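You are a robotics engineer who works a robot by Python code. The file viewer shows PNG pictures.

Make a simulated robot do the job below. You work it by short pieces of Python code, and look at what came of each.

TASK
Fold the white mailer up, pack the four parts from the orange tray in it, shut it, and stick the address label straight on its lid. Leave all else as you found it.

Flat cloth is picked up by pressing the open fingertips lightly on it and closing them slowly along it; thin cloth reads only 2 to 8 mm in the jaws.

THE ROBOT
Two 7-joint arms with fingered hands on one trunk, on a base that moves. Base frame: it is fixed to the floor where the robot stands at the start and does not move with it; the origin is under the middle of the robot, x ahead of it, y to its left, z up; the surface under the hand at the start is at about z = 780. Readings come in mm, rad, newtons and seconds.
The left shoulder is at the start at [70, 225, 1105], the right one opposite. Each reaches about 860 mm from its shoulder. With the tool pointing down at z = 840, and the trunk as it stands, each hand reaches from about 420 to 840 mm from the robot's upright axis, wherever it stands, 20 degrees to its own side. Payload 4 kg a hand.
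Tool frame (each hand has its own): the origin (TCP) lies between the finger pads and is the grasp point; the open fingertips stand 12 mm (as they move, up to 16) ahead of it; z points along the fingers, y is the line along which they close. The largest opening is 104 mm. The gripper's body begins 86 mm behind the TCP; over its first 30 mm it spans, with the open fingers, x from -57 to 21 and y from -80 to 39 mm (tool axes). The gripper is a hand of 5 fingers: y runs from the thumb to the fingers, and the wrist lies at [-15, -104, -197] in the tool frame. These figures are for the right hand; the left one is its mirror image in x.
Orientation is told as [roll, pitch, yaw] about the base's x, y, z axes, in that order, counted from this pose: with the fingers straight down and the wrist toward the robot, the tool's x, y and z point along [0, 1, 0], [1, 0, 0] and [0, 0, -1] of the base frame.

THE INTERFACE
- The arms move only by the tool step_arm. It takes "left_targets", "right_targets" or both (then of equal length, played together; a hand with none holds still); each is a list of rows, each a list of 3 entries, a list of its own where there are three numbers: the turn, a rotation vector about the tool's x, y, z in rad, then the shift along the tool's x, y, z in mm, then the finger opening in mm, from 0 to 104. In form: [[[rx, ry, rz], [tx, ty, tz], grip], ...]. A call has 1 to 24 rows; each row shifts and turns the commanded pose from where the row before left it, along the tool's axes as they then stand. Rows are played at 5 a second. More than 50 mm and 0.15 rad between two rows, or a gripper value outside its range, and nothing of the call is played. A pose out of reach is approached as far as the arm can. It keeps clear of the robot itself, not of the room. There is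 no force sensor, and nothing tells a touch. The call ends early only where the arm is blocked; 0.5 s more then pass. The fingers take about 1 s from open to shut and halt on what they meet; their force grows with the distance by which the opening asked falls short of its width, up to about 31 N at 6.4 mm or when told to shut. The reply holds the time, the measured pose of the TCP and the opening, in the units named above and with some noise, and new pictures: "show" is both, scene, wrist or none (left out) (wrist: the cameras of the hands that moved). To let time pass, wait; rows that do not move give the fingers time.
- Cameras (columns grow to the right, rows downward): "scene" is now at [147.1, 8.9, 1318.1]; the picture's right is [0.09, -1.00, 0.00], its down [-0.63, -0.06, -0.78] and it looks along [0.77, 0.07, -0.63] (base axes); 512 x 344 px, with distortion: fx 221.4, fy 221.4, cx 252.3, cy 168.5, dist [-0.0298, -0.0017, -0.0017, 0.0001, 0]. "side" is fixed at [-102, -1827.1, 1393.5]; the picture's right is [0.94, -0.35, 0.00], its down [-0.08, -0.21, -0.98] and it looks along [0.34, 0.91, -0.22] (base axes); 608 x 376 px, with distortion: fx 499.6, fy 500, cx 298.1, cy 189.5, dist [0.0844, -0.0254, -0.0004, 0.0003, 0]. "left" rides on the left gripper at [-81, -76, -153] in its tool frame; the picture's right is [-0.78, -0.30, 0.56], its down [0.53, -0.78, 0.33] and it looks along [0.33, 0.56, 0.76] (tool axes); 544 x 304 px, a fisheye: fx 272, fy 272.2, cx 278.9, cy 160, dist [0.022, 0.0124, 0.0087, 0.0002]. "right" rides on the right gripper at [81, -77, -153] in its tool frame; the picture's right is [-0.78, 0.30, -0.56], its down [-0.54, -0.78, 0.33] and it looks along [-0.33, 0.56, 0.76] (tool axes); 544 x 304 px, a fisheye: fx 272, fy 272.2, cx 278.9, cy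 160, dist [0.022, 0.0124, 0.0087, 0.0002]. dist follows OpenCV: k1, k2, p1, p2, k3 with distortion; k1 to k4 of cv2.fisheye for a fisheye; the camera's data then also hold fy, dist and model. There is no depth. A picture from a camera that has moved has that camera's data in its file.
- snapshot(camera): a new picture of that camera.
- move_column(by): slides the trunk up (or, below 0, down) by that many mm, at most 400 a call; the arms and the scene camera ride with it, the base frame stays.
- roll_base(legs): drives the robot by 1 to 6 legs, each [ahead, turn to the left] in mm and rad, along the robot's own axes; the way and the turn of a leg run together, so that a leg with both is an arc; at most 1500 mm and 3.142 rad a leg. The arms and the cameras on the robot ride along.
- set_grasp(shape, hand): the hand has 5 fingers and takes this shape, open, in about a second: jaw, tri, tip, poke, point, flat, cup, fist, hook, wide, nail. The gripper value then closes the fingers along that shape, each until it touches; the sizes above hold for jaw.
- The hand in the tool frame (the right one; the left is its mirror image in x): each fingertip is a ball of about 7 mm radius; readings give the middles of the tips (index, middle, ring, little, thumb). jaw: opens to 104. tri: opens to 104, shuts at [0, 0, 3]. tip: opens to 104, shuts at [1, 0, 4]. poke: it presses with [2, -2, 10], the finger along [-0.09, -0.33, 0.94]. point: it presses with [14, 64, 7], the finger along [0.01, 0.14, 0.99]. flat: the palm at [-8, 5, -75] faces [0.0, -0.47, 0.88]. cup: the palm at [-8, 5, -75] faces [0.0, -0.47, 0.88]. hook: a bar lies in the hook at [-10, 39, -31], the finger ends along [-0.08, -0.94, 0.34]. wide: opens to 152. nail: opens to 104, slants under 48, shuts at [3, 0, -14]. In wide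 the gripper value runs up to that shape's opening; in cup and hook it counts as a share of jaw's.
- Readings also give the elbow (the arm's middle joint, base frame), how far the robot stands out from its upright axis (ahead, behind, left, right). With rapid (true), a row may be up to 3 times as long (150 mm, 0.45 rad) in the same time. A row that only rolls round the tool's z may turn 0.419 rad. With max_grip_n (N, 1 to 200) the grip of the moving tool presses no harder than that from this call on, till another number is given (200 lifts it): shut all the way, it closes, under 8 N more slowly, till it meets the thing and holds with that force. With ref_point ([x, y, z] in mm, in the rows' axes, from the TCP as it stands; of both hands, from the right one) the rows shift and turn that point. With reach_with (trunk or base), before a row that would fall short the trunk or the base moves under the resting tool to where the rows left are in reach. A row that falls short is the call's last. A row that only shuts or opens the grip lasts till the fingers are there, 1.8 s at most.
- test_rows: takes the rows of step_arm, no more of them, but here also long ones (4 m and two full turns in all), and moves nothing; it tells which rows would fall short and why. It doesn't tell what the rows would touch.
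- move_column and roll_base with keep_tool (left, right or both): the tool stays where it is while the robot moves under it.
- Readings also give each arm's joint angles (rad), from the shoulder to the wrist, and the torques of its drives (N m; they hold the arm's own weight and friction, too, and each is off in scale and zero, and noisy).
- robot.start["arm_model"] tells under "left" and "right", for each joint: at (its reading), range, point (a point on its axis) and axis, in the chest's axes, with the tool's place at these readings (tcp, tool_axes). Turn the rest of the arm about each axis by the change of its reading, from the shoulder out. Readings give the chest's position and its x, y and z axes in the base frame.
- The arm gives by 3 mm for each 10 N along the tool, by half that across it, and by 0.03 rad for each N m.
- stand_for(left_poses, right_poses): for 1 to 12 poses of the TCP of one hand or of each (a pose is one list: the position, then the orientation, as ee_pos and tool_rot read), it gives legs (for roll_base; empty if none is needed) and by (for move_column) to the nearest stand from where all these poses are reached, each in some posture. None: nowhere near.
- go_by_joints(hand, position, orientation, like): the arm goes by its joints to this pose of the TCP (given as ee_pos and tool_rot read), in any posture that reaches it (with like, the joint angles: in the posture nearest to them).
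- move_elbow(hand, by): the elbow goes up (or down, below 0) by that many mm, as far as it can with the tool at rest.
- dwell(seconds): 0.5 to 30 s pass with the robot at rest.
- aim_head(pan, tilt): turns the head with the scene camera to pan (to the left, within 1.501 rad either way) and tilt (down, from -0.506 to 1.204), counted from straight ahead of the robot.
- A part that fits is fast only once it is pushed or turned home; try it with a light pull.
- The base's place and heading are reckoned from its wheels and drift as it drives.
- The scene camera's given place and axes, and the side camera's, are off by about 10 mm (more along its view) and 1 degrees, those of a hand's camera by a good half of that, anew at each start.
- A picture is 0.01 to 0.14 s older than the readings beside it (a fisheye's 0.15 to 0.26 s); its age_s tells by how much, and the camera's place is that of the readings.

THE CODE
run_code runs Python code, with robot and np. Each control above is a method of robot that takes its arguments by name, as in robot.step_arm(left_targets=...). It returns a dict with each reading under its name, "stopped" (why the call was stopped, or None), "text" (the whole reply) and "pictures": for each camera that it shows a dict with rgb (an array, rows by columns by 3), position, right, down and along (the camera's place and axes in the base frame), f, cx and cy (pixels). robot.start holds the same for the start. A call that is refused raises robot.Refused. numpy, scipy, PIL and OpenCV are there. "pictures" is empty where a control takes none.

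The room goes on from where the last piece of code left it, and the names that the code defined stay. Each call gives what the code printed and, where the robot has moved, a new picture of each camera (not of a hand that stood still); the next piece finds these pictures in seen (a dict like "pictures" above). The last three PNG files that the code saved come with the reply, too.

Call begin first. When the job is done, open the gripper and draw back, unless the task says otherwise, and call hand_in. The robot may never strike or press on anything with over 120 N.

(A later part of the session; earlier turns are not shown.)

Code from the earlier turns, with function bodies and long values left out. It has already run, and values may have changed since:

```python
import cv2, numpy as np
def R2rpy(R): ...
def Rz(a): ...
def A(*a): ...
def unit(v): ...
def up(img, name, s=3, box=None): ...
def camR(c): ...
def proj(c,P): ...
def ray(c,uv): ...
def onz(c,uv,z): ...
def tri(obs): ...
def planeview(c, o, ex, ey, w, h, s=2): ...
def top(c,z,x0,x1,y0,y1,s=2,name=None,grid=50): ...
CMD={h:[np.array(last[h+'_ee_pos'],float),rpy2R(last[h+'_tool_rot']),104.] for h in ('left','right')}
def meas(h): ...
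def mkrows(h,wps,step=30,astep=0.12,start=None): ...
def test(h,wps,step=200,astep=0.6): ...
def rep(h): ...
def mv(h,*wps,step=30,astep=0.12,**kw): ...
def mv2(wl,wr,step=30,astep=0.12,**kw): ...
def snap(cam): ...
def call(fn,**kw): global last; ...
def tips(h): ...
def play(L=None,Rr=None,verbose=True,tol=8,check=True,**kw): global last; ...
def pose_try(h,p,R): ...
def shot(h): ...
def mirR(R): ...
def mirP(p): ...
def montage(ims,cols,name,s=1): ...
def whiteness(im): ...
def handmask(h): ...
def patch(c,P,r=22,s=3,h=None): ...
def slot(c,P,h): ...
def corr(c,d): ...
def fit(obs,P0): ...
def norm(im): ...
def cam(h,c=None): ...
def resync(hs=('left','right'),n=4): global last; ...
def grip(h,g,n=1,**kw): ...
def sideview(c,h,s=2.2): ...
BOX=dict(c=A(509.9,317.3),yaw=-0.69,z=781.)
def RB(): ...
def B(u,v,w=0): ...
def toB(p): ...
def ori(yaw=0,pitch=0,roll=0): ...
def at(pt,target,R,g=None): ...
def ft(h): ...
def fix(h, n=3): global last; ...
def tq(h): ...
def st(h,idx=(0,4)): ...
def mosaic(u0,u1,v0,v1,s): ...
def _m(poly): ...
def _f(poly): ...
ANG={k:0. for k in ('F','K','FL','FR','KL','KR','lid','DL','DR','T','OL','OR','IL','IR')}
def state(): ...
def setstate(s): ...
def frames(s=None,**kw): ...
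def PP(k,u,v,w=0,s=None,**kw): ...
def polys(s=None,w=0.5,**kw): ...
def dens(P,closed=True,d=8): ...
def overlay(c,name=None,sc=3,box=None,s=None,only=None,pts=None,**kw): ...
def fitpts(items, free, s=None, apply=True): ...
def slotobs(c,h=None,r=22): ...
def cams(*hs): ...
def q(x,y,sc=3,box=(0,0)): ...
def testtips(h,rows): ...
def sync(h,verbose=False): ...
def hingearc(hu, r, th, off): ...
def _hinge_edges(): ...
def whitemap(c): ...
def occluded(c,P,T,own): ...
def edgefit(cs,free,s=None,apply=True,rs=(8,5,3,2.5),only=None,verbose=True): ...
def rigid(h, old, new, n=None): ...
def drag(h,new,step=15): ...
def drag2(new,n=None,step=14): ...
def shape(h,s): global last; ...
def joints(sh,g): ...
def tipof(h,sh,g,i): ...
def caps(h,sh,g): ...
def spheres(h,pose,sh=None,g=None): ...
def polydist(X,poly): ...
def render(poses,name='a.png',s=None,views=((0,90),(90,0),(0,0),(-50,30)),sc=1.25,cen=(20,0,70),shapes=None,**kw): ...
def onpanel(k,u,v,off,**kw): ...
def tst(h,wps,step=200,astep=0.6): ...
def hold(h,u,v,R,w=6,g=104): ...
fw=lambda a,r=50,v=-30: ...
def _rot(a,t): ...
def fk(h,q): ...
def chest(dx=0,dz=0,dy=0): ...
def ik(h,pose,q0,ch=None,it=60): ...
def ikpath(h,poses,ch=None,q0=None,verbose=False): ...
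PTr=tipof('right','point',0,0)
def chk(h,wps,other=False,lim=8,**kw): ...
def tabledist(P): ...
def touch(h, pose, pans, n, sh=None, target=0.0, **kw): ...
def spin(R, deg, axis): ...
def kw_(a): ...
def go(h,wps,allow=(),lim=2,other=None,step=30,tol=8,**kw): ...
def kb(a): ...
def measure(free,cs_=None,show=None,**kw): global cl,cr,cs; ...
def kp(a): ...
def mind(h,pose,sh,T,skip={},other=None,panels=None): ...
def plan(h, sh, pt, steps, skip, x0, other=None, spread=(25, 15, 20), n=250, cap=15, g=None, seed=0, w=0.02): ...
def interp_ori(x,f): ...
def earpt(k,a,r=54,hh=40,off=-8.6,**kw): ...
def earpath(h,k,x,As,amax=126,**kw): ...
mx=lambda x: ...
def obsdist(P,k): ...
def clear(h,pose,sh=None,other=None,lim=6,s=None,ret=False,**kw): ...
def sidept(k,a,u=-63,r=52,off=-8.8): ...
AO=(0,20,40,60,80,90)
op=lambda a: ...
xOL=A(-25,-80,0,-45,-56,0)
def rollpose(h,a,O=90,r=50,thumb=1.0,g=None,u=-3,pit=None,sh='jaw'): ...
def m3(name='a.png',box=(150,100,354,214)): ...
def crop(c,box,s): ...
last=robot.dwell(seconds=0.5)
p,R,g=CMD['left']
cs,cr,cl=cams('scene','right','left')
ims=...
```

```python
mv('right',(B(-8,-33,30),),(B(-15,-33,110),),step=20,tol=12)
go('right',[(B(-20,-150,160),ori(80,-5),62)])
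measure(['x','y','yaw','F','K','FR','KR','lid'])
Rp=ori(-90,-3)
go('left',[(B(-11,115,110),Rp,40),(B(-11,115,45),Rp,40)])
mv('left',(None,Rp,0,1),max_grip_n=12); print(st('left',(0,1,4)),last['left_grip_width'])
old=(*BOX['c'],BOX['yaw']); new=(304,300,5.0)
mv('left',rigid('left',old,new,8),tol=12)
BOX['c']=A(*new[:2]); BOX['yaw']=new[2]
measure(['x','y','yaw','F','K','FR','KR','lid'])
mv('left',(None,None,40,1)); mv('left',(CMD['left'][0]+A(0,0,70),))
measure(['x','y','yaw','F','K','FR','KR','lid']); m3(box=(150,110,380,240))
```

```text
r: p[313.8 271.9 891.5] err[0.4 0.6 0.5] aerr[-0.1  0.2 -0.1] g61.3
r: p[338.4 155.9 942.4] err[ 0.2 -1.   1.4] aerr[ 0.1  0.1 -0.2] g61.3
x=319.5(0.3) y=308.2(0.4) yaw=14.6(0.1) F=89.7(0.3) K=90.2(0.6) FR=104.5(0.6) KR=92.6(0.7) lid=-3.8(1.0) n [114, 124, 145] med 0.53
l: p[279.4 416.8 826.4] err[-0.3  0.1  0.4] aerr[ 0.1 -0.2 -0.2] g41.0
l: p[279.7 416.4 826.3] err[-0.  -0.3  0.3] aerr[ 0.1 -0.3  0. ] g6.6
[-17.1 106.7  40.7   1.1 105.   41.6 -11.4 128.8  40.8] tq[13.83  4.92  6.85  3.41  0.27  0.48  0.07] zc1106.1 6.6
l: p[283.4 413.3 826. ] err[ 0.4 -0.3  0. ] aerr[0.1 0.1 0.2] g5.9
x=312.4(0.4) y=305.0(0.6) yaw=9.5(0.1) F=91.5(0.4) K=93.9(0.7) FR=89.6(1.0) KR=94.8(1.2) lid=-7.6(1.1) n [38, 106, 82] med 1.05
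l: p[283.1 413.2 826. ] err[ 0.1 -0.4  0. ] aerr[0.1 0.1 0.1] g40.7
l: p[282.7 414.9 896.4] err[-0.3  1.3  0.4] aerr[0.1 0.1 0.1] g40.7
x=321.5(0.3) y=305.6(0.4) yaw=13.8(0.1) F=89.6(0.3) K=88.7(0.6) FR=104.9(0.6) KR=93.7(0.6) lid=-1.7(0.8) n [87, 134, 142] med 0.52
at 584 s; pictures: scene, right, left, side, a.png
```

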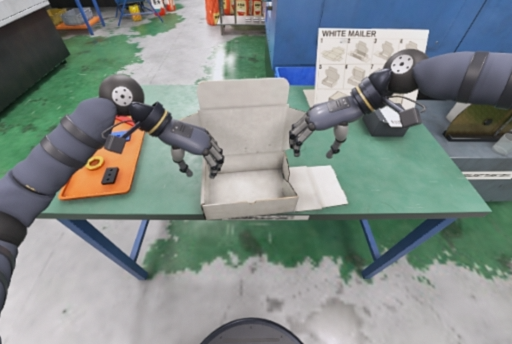

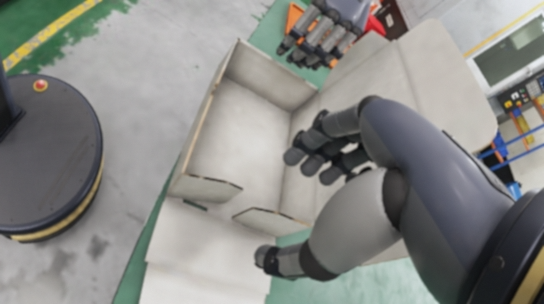

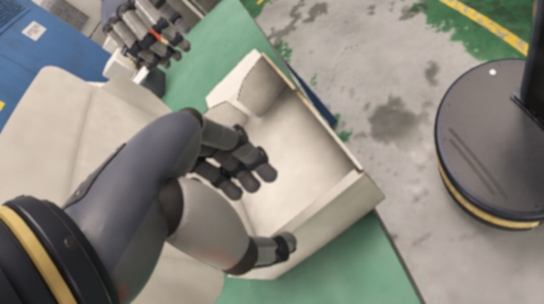

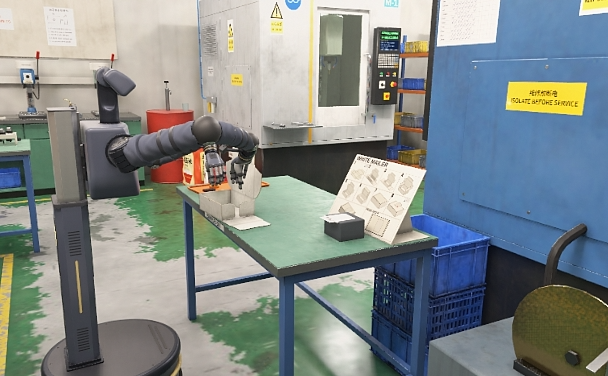

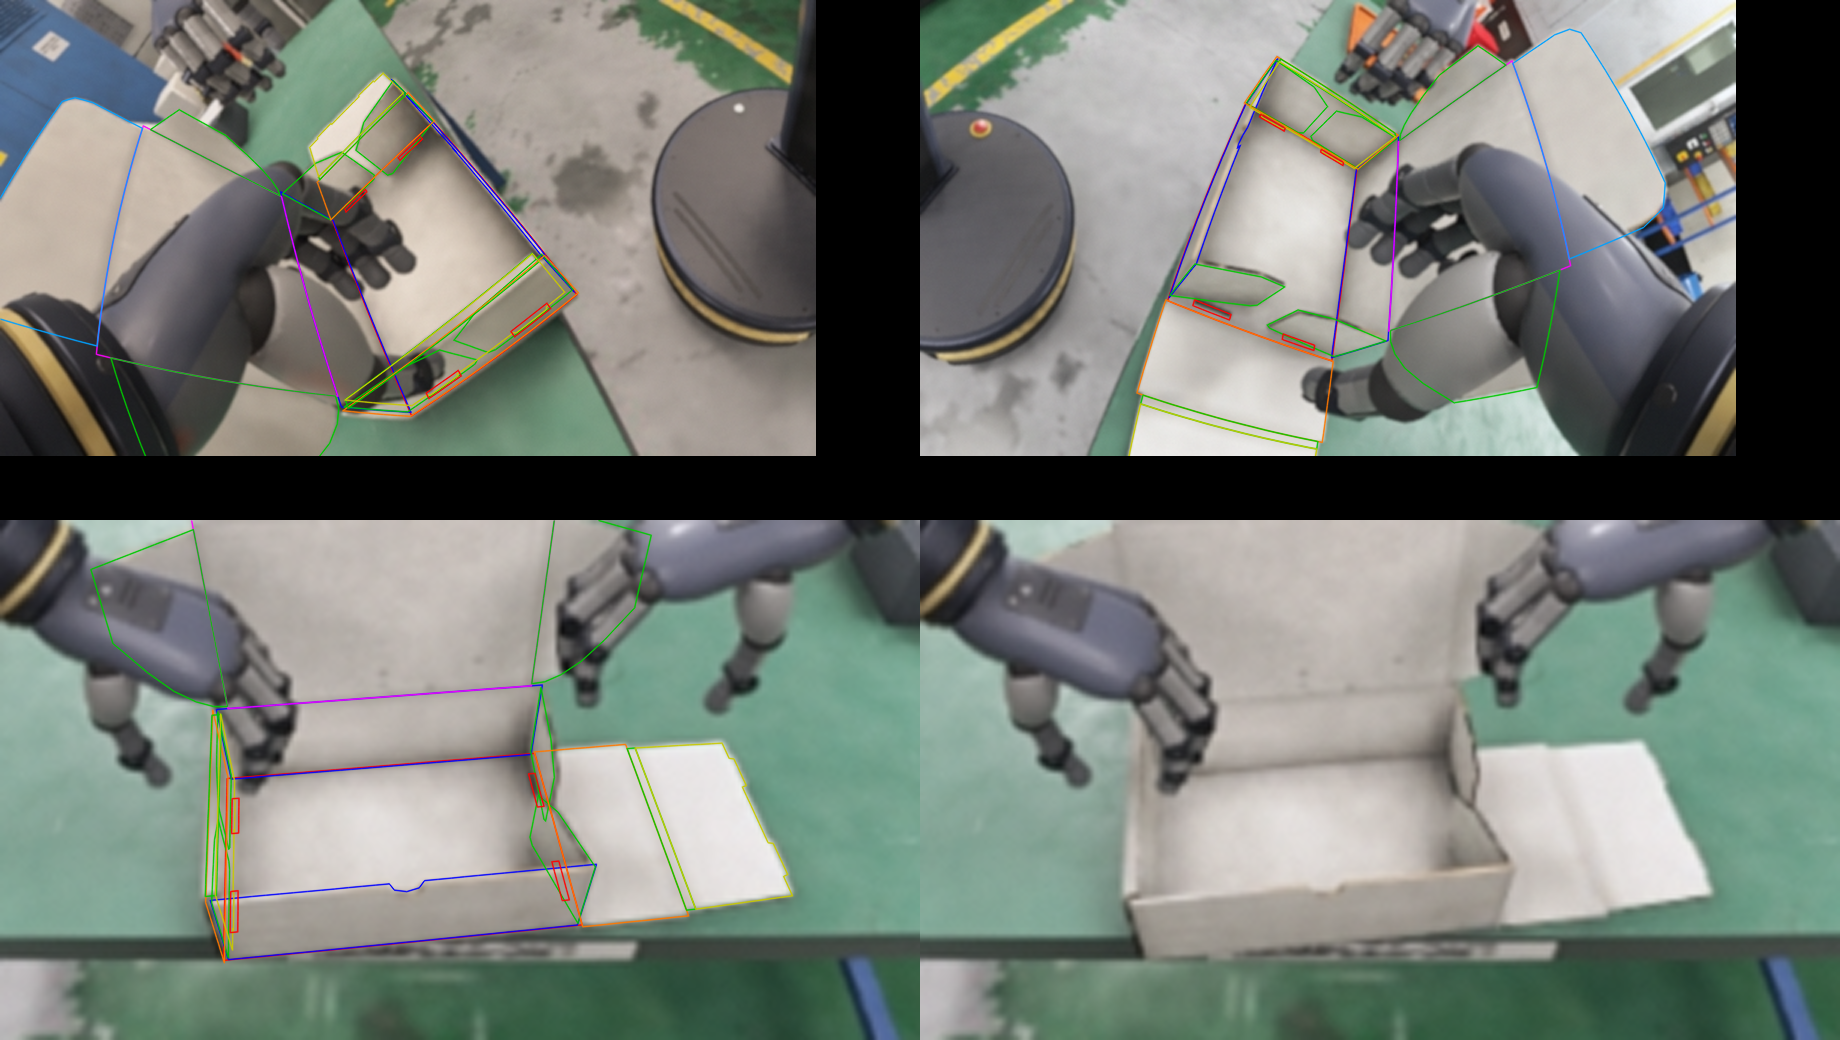

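```python
Rp=ori(-90,-3)
go('left',[(B(-11,115,110),Rp,40),(B(-11,115,45),Rp,40)])
mv('left',(None,Rp,0,1),max_grip_n=8)
go('right',[(B(10,-240,150),ori(30,0))])
shape('right','nail'); grip('right',44); IXr=ft('right')[0].copy()
Rn=ori(8,5)
go('right',[at(IXr,B(92,-238,80),Rn),at(IXr,B(92,-238,18),Rn)]); mv('right',at(IXr,B(92,-238,4),Rn),step=5)
piv=B(-11,115,0); old=(piv[0],piv[1],0)
mv('right',at(IXr,B(80,-238,4),Rn),step=5)
p,R,g=CMD['right']
mv('right',*[(piv+Rz(-a)@(p-piv),Rz(-a)@R) for a in np.linspace(1,9,9)],tol=12)
c_=piv+Rz(-8.7)@(B(0,0,0)-piv); BOX['c']=c_[:2]; BOX['yaw']-=8.7
mv('right',(CMD['right'][0]+RB()@A(8,0,40),),(CMD['right'][0]+RB()@A(-40,0,150),ori(50,-10)))
mv('left',(None,None,40,1),max_grip_n=200); mv('left',(CMD['left'][0]+A(0,0,70),))
measure(['x','y','yaw','F','K','FR','KR','lid']); m3(box=(150,110,380,240))
print(tabledist(np.array([B(-78,-170,-10),B(-63,-170,-10),B(-76,0,-10)])))
```

```text
l: p[283.1 414.1 826.4] err[-0.2 -0.5  0.4] aerr[0.2 0.1 0.1] g40.7
l: p[283.  413.7 827.4] err[-0.3 -0.9  1.4] aerr[ 0.3  0.  -0.1] g4.5
r: p[389.   74.7 931.1] err[ 0.3 -0.3  0.1] aerr[ 0.4 -0.  -0.2] g61.7
r: p[439.5  86.2 787. ] err[-1.2  1.1 -0.5] aerr[ 0.2  0.  -0.3] g43.8
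r: p[441.2  85.1 777.7] err[ 0.5 -0.   4.2] aerr[ 0.3 -0.5 -0.3] g44.2
r: p[432.6  82.8 778.4] err[3.6 0.5 4.9] aerr[ 0.5 -0.9 -0.2] g45.1
TEST: right hand would fall short: row 3, 5, 7, 9 (row 3: joint 5, 7 at its end (1 is at the shoulder); short by 6.0 mm and 0.035 rad; another posture of the arm reaches the last pose; with reach_with the robot looks for a place from which the rows are in reach)
right fingertips at the last pose, as now bent (base frame): [[405.0, 72.0, 785.0], [378.0, 55.0, 821.0], [378.0, 39.0, 829.0], [380.0, 28.0, 837.0], [347.0, 59.0, 792.0]]
Traceback (most recent call last):
  File "code78", line 12, in <module>
    mv('right',*[(piv+Rz(-a)@(p-piv),Rz(-a)@R) for a in np.linspace(1,9,9)],tol=12)
    ~~^^^^^^^^^^^^^^^^^^^^^^^^^^^^^^^^^^^^^^^^^^^^^^^^^^^^^^^^^^^^^^^^^^^^^^^^^^^^^
RuntimeError: out of reach (chunk 0)
at 598 s; pictures: scene, right, left, side
```

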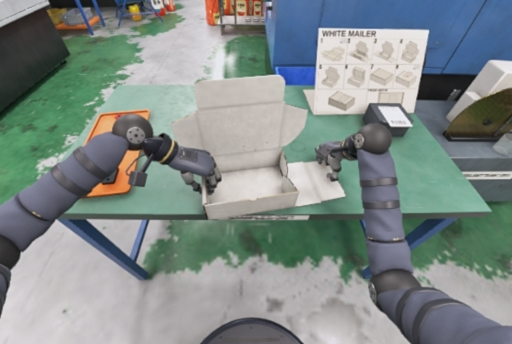

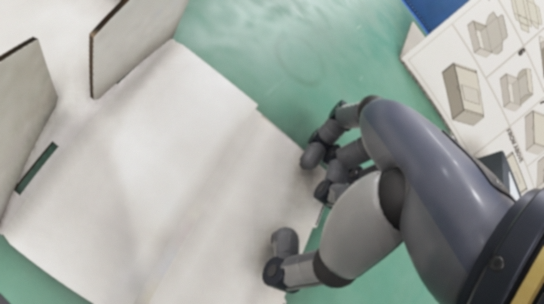

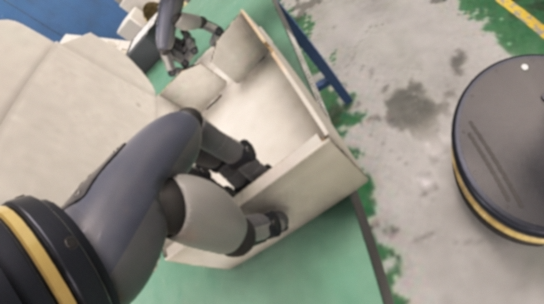

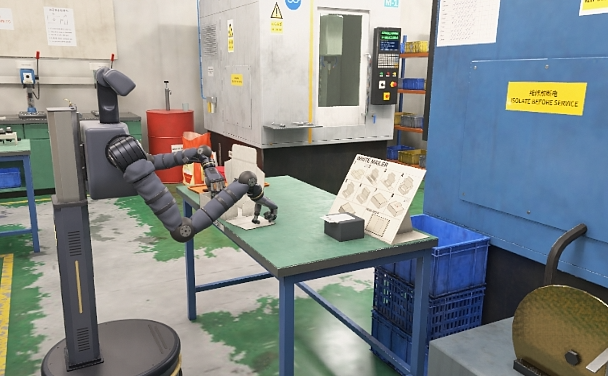

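```python
print(last['right_joint angles'],last['left_joint angles'],st('left',(0,1,4)))
mv('left',(None,None,30,1),max_grip_n=200)
mv('right',(CMD['right'][0]+RB()@A(10,0,30),),(CMD['right'][0]+RB()@A(10,-30,170),),tol=12)
print(last['right_joint angles'])
def rejoint(h,p,R,like=(1.2,0.9,-0.7,1.9,1.05,-1.7,0.7)):
    r=call('go_by_joints',hand=h,position=[float(x) for x in p],orientation=[float(x) for x in R2rpy(R)],like=[float(x) for x in like]); sync(h); print(h,r[h+'_joint angles'],rep(h))
mv('right',(B(40,-330,260),ori(30,-5)))
q_,e_,m_,P_=ik('right',CMD['right'],[1.2,0.9,-0.7,1.9,1.05,-1.7,0.7]); print(q_,e_,m_)
rejoint('right',CMD['right'][0],CMD['right'][1],q_)
measure(['x','y','yaw','F','K','FR','KR','lid']); m3(box=(150,110,380,240))
```

```text
[0.466, 0.173, -0.04, 1.716, -2.841, 1.602, 3.009] [0.84, 0.764, -0.859, 1.826, 1.525, -1.267, -0.661] [-20.5 105.2  42.4  -3.3 104.7  42.8 -12.7 125.1  41.7] tq[13.95  4.15  6.71  3.73  0.56  0.3   0.12] zc1105.9
l: p[281.3 413.4 826.3] err[-2.  -1.2  0.3] aerr[ 0.2 -0.1  0. ] g27.6
r: p[445.5  56.6 944.7] err[-0.4  1.1  1.2] aerr[ 0.1 -0.1 -0.2] g43.8
[0.838, 0.216, 0.007, 1.71, -2.775, 1.991, 3.023]
r: p[ 439.1   -7.  1042.2] err[-0.2 -1.8  1.2] aerr[ 0.2 -0.1  0.1] g43.8
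[ 1.401  1.085 -0.947  1.607  1.603 -1.32  -0.136] 4.565178196819105e-13 0.6475125615802484
right [1.388, 1.08, -0.92, 1.607, 1.597, -1.337, -0.138] r: p[ 439.2   -5.7 1040.7] err[-0.  -0.8  0.1] aerr[-0.1  0.1  0.2] g43.9
x=328.3(0.2) y=308.1(0.3) yaw=17.8(0.1) F=89.0(0.3) K=91.0(0.5) FR=104.8(1.4) KR=91.0(0.8) lid=-4.6(0.7) n [84, 156, 163] med 0.53
at 609 s; pictures: scene, right, left, side, a.png
```

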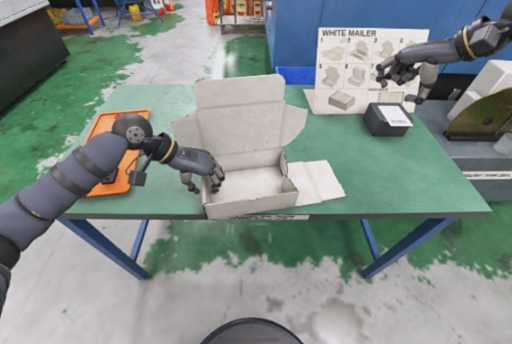

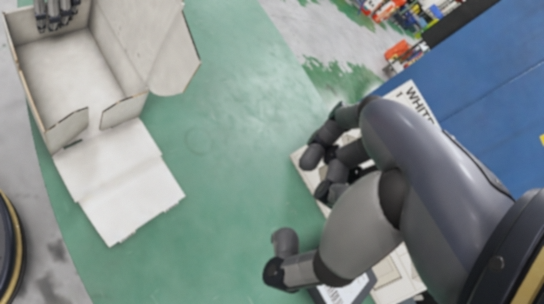

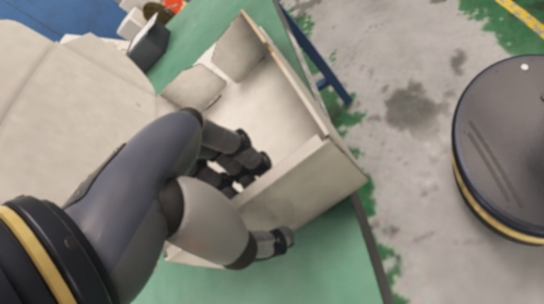

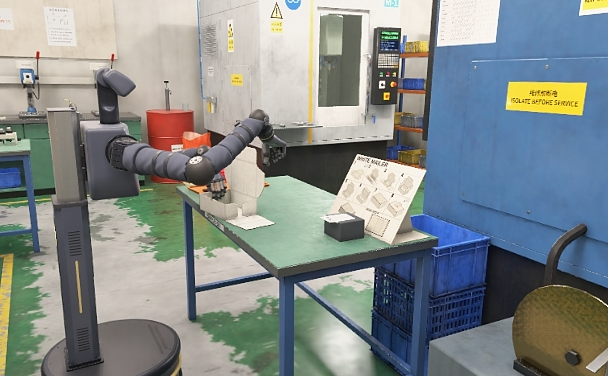

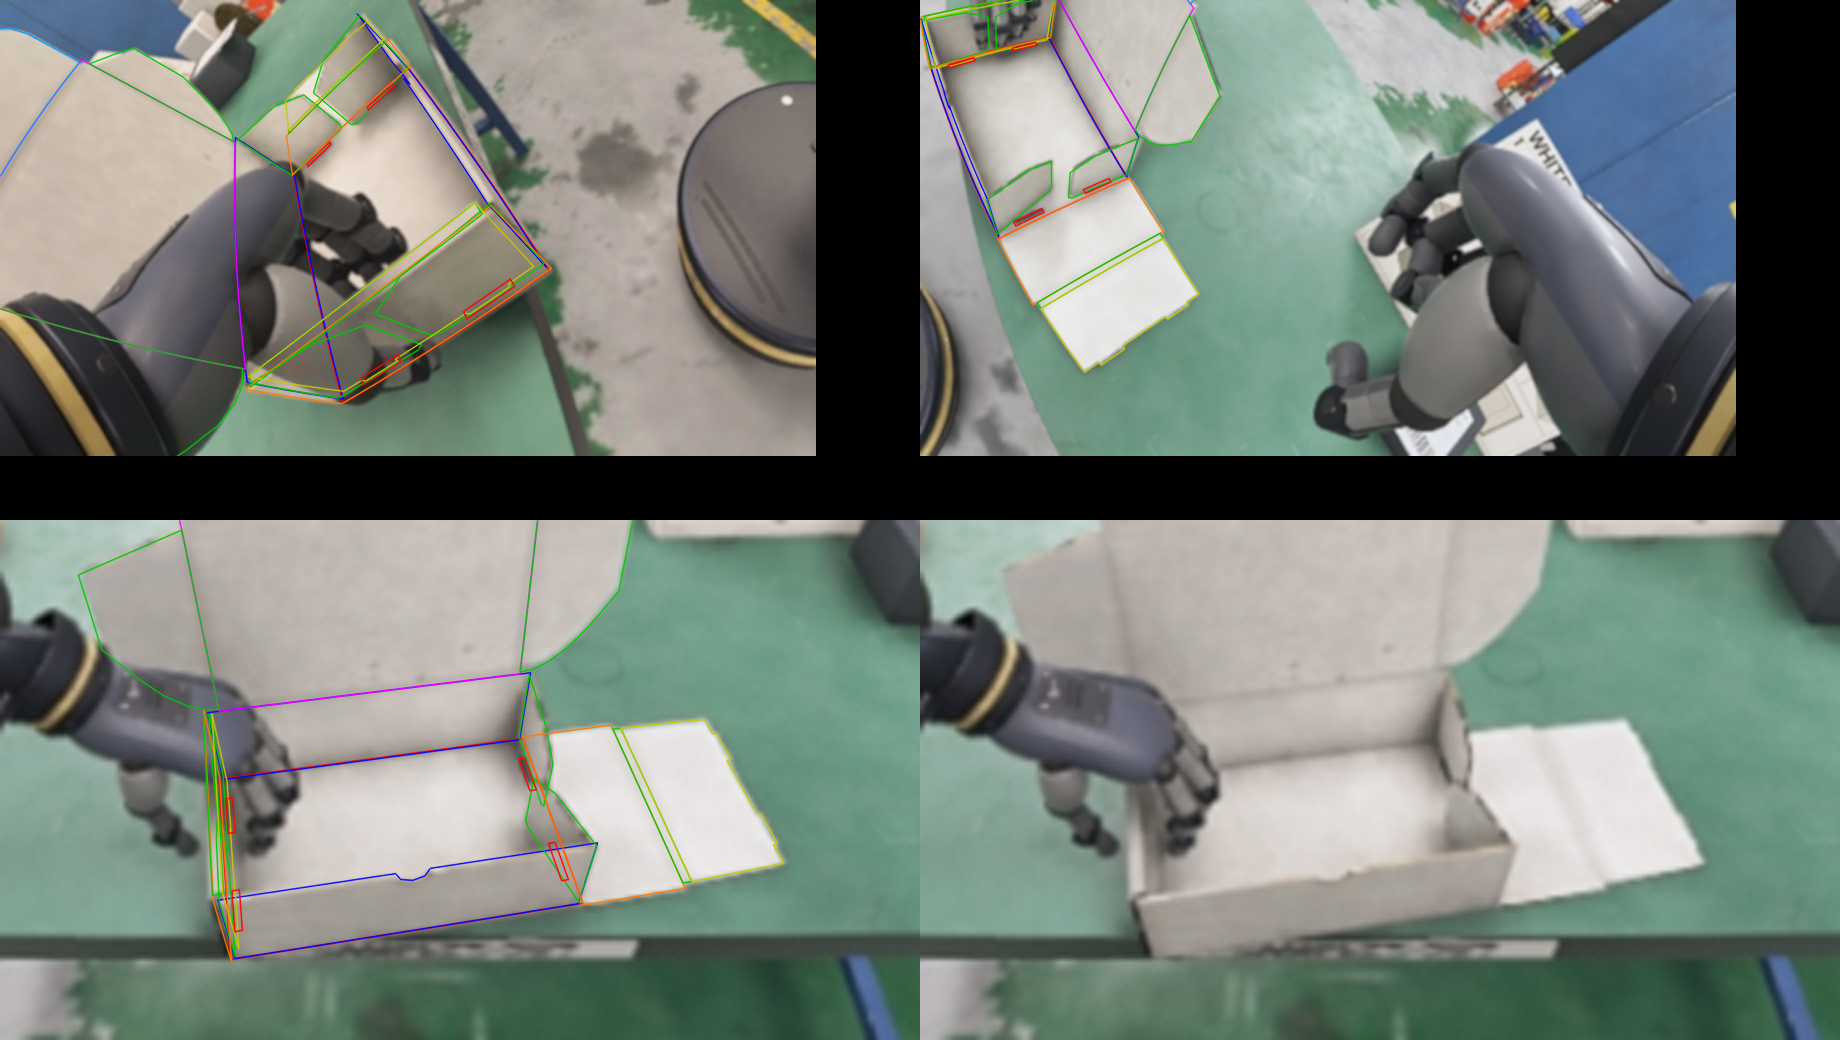

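```python
mv('left',(None,None,44,1),(CMD['left'][0]+A(0,0,80),))
Rn=ori(12,5)
go('right',[at(IXr,B(92,-238,90),Rn),at(IXr,B(92,-238,18),Rn)]); mv('right',at(IXr,B(92,-238,4),Rn),step=5); print(last['right_joint angles'])
mv('right',at(IXr,B(80,-238,4),Rn),step=5)
def swing(deg):
    piv=B(10,50,0); p,R,g=CMD['right']
    mv('right',*[(piv+Rz(-a)@(p-piv),R) for a in np.linspace(1,deg,int(deg))],tol=12)
    c_=piv+Rz(-deg)@(B(0,0,0)-piv); BOX['c']=c_[:2]; BOX['yaw']-=deg
    measure(['x','y','yaw'],rs=(12,8,5,3))
    print(tabledist(np.array([B(-78,-170,-10),B(-76,0,-10)])))
swing(7); swing(7)
m3(box=(150,110,380,240))
```

```text
l: p[284.6 413.1 906.3] err[ 1.3 -1.5  0.3] aerr[ 0.2 -0.1  0. ] g40.8
r: p[464.1  95.1 787.9] err[0.9 0.6 0.4] aerr[ 0.1 -0.  -0. ] g43.9
r: p[464.7  93.3 776.3] err[ 1.5 -1.2  2.8] aerr[ 0.2 -0.1 -0.1] g43.9
[1.047, 0.784, -1.173, 1.52, 1.035, -1.026, 0.335]
r: p[453.1  92.5 777.2] err[1.3 1.7 3.7] aerr[ 0.3 -0.4 -0. ] g44.6
r: p[419.   79.1 776.6] err[0.8 2.  3.1] aerr[ 0.4 -0.5 -0. ] g44.1
x=320.3(0.2) y=309.7(0.3) yaw=12.0(0.1) n [108, 34, 165] med 0.65
[-10.      9.617]
r: p[384.1  67.6 776.4] err[1.2 0.4 2.9] aerr[ 0.3 -0.1 -0.2] g44.1
x=310.1(0.2) y=313.8(0.2) yaw=5.6(0.1) n [114, 39, 169] med 0.53
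[27.605 19.275]
at 619 s; pictures: scene, right, left, side, a.png
```

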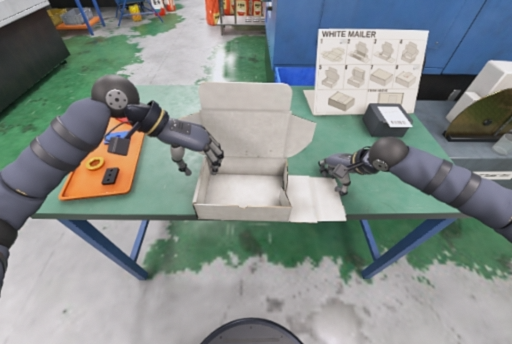

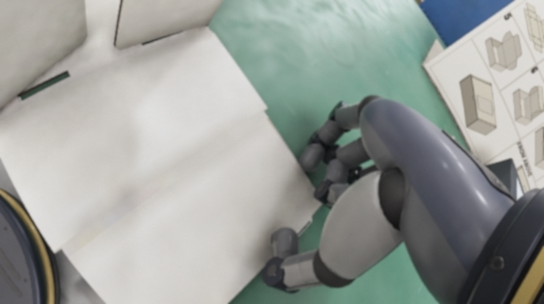

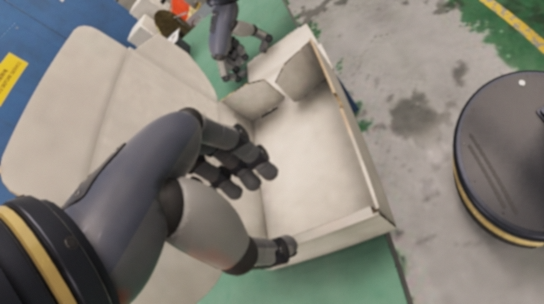

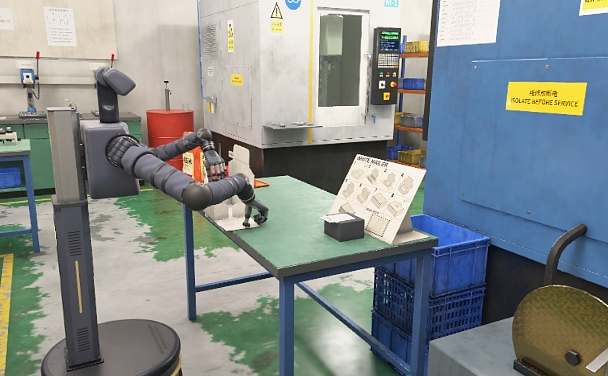

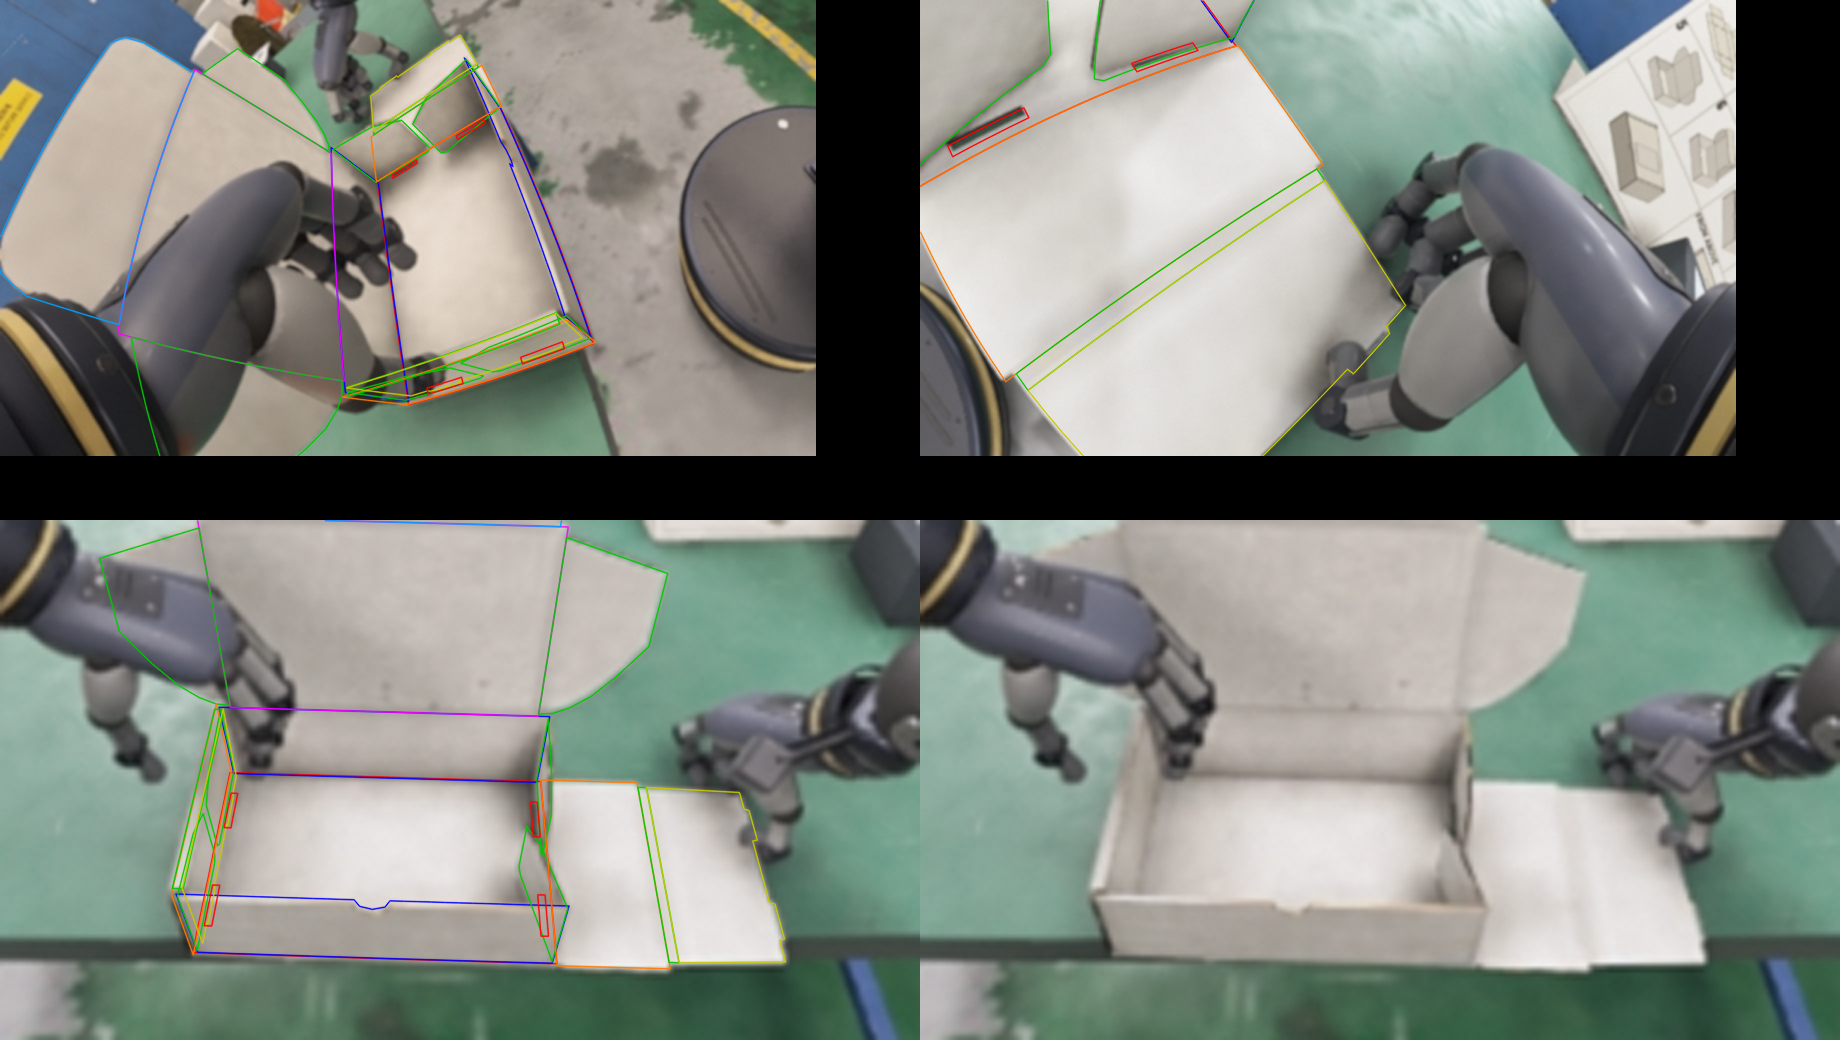

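```python
mv('right',(CMD['right'][0]+RB()@A(8,0,40),),tol=12); go('right',[(B(0,-230,150),ori(70,-5))])
shape('right','tip'); grip('right',70)
HOLDL=(B(-8,25,5),ori(-88),70)
go('left',[(B(-12,60,125),ori(-88),70),(B(-8,25,110),),(B(-8,25,22),)]); mv('left',HOLDL,step=6,tol=12); print(st('left',(0,1,4)))
measure(['x','y','yaw','F','K','FR','KR','lid'])
IT=ft('right')[0].copy(); Re=ori(88,-8)
ein=lambda a,hh=48: at(IT,earpt('FR',a,r=55,hh=hh,off=8.6),Re)
for a in (115,105,85): print(a,clear('right',ein(a),FR=min(a,105),lim=8))
go('right',[ein(118,110),ein(118)])
mv('right',*[ein(a) for a in (110,104,98,92,87,83)]); mv('right',*[ein(a) for a in (92,104,112)])
ANG['FR']=92; measure(['F','FR','KR']); m3(box=(150,110,380,240))
```

```text
r: p[392.   66.7 815. ] err[ 1.2 -1.3  1.5] aerr[ 0.   0.1 -0.1] g44.1
r: p[330.4  83.8 932.1] err[-2.  -1.   1.1] aerr[ 0.1 -0.   0.2] g43.6
l: p[299.7 338.3 803.6] err[-0.   0.4  0.6] aerr[ 0.1 -0.  -0. ] g73.1
l: p[299.2 337.1 793.7] err[-0.5 -0.8  7.7] aerr[-0.2 -0.3 -0.1] g71.2
[-13.1 -15.9   8.7   3.7 -16.6   9.2  -9.   66.    9.3] tq[11.25  2.09  2.73  1.24 -0.54 -0.1  -0.11] zc1106.5
x=309.3(0.4) y=313.6(0.3) yaw=5.5(0.1) F=89.3(0.4) K=90.3(0.5) FR=103.9(0.6) KR=91.1(0.6) lid=-3.7(0.8) n [74, 108, 165] med 0.51
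115 FR:m1/7.3/in
105 FR:i2/-0.5/in
85 FR:i2/-1.4/in
r: p[289.  186.1 830.2] err[ 1.4 -0.5  1.4] aerr[ 0.  -0.1  0.2] g73.3
r: p[301.2 156.9 829.9] err[-0.5  0.6  1. ] aerr[ 0.  -0.1  0.2] g73.2
r: p[291.6 182.2 830. ] err[0.3 0.1 1.2] aerr[ 0.  -0.1  0.2] g73.2
F=88.7(0.2) FR=93.2(0.5) KR=90.0(0.9) n [67, 69, 126] med 0.51
at 634 s; pictures: scene, right, left, side, a.png
```

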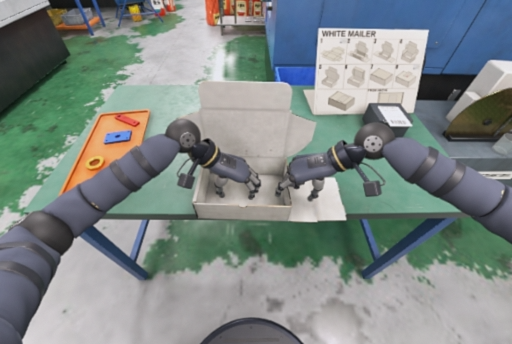

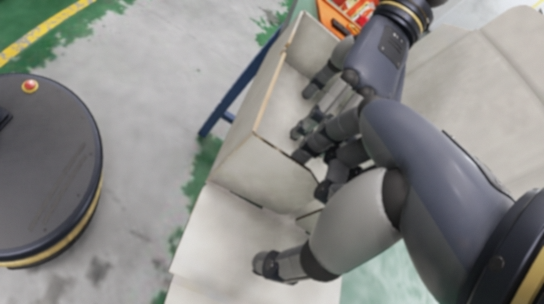

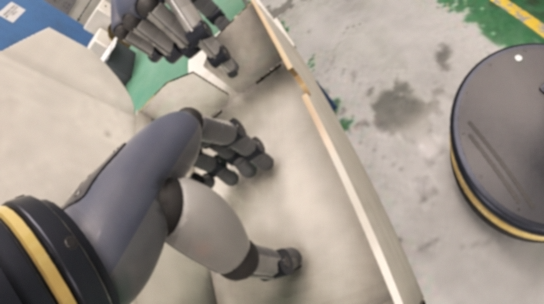

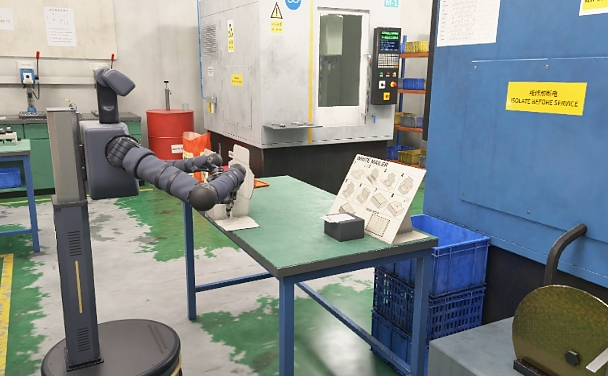

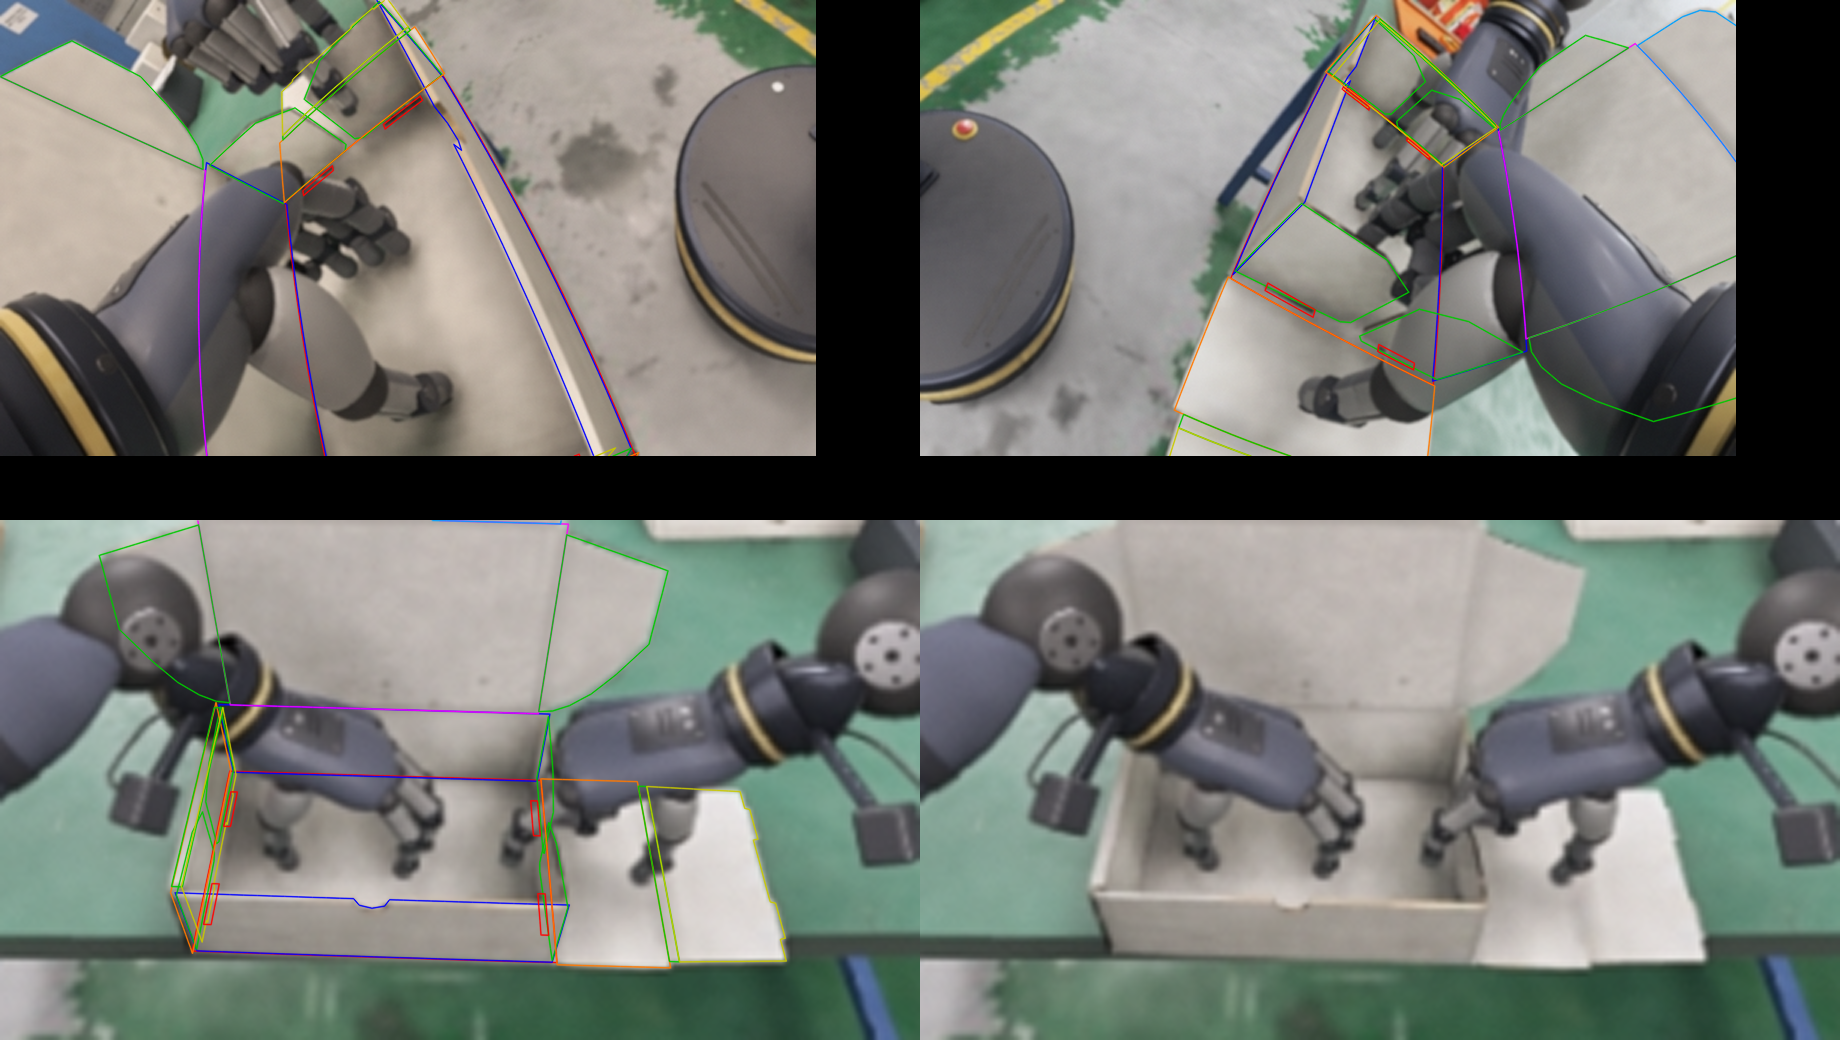

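```python
mv('right',ein(112,115)); go('right',[(B(-40,-210,150),ori(70,-20))])
shape('right','point')
HOLDL=(B(-8,42,5),ori(-88),62)
mv('left',(B(-8,25,28),),(B(-8,42,28),None,62,2),tol=12); print(clear('left',HOLDL,lim=12)); mv('left',HOLDL,step=6,tol=12); print(st('left',(0,1,4)))
xOR=mx(xOL)
opr=lambda a: at(PTr,sidept('OR',a,u=-65),interp_ori(xOR,np.clip(a/90,0,1)))
R_=opr(0)[1]
wr=[at(PTr,B(-60,-185,80),ori(60,-40)),at(PTr,B(-110,-175,45),ori(45,-50)),at(PTr,B(-108,-172,-22),R_),at(PTr,B(-66,-170,-22),R_)]
print(chk('right',wr),tst('right',wr+[opr(a) for a in AO]))
go('right',wr)
mv('right',*[opr(a) for a in range(-8,49,8)],step=12)
s_=state(); s_.update(OR=48); measure(['x','y','yaw','OR','K','F'],s=s_); i1=overlay(cs,None,2.2,box=(80,60,440,264)); j1=overlay(cl,None,1.5)
mv('right',*[opr(a) for a in (56,64,72,80,86,90)],step=12)
s_=state(); s_.update(OR=89); measure(['x','y','yaw','OR','K','F'],s=s_); i2=overlay(cs,None,2.2,box=(80,60,440,264)); j2=overlay(cl,None,1.5)
montage([i1,j1,i2,j2],2,'a.png')
```

```text
r: p[289.6 182.  897.7] err[0.4 0.1 1.4] aerr[ 0.  -0.1  0.2] g73.2
r: p[291.1 100.4 931.4] err[ 1.5 -0.4  0.4] aerr[-0.1 -0.1 -0.1] g73.2
l: p[296.5 353.6 810.6] err[-0.8 -1.1  1.6] aerr[ 0.2 -0.  -0.1] g49.3
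base:m3/-8.0/out table:m3/-6.2
l: p[298.1 352.7 796.3] err[ 0.8 -2.  10.3] aerr[-0.1 -0.4 -0.1] g61.0
[-12.2   3.2  11.3   5.4   2.7  12.6  -9.4  79.4  12.5] tq[10.67  2.46  1.68  0.9  -0.66 -0.24 -0.13] zc1105.9
clear every row is in reach
r: p[258.3 119.7 699.8] err[ 0.1 -0.   1.9] aerr[ 0.1 -0.2 -0.1] g0.0
r: p[251.5 120.6 757.1] err[-0.2 -0.6 -0.5] aerr[ 0.2  0.  -0.2] g96.0
x=310.7(0.4) y=315.8(0.3) yaw=5.4(0.1) OR=47.4(0.3) K=90.7(0.2) F=86.0(0.4) n [78, 77, 161] med 0.49
r: p[247.4 146.5 783.7] err[-0.2 -0.1  1.1] aerr[ 0.3 -0.1 -0.6] g0.0
x=310.5(0.4) y=315.9(0.2) yaw=5.3(0.1) OR=90.5(0.2) K=90.4(0.1) F=86.2(0.3) n [66, 68, 154] med 0.49
at 650 s; pictures: scene, right, left, side, a.png
```

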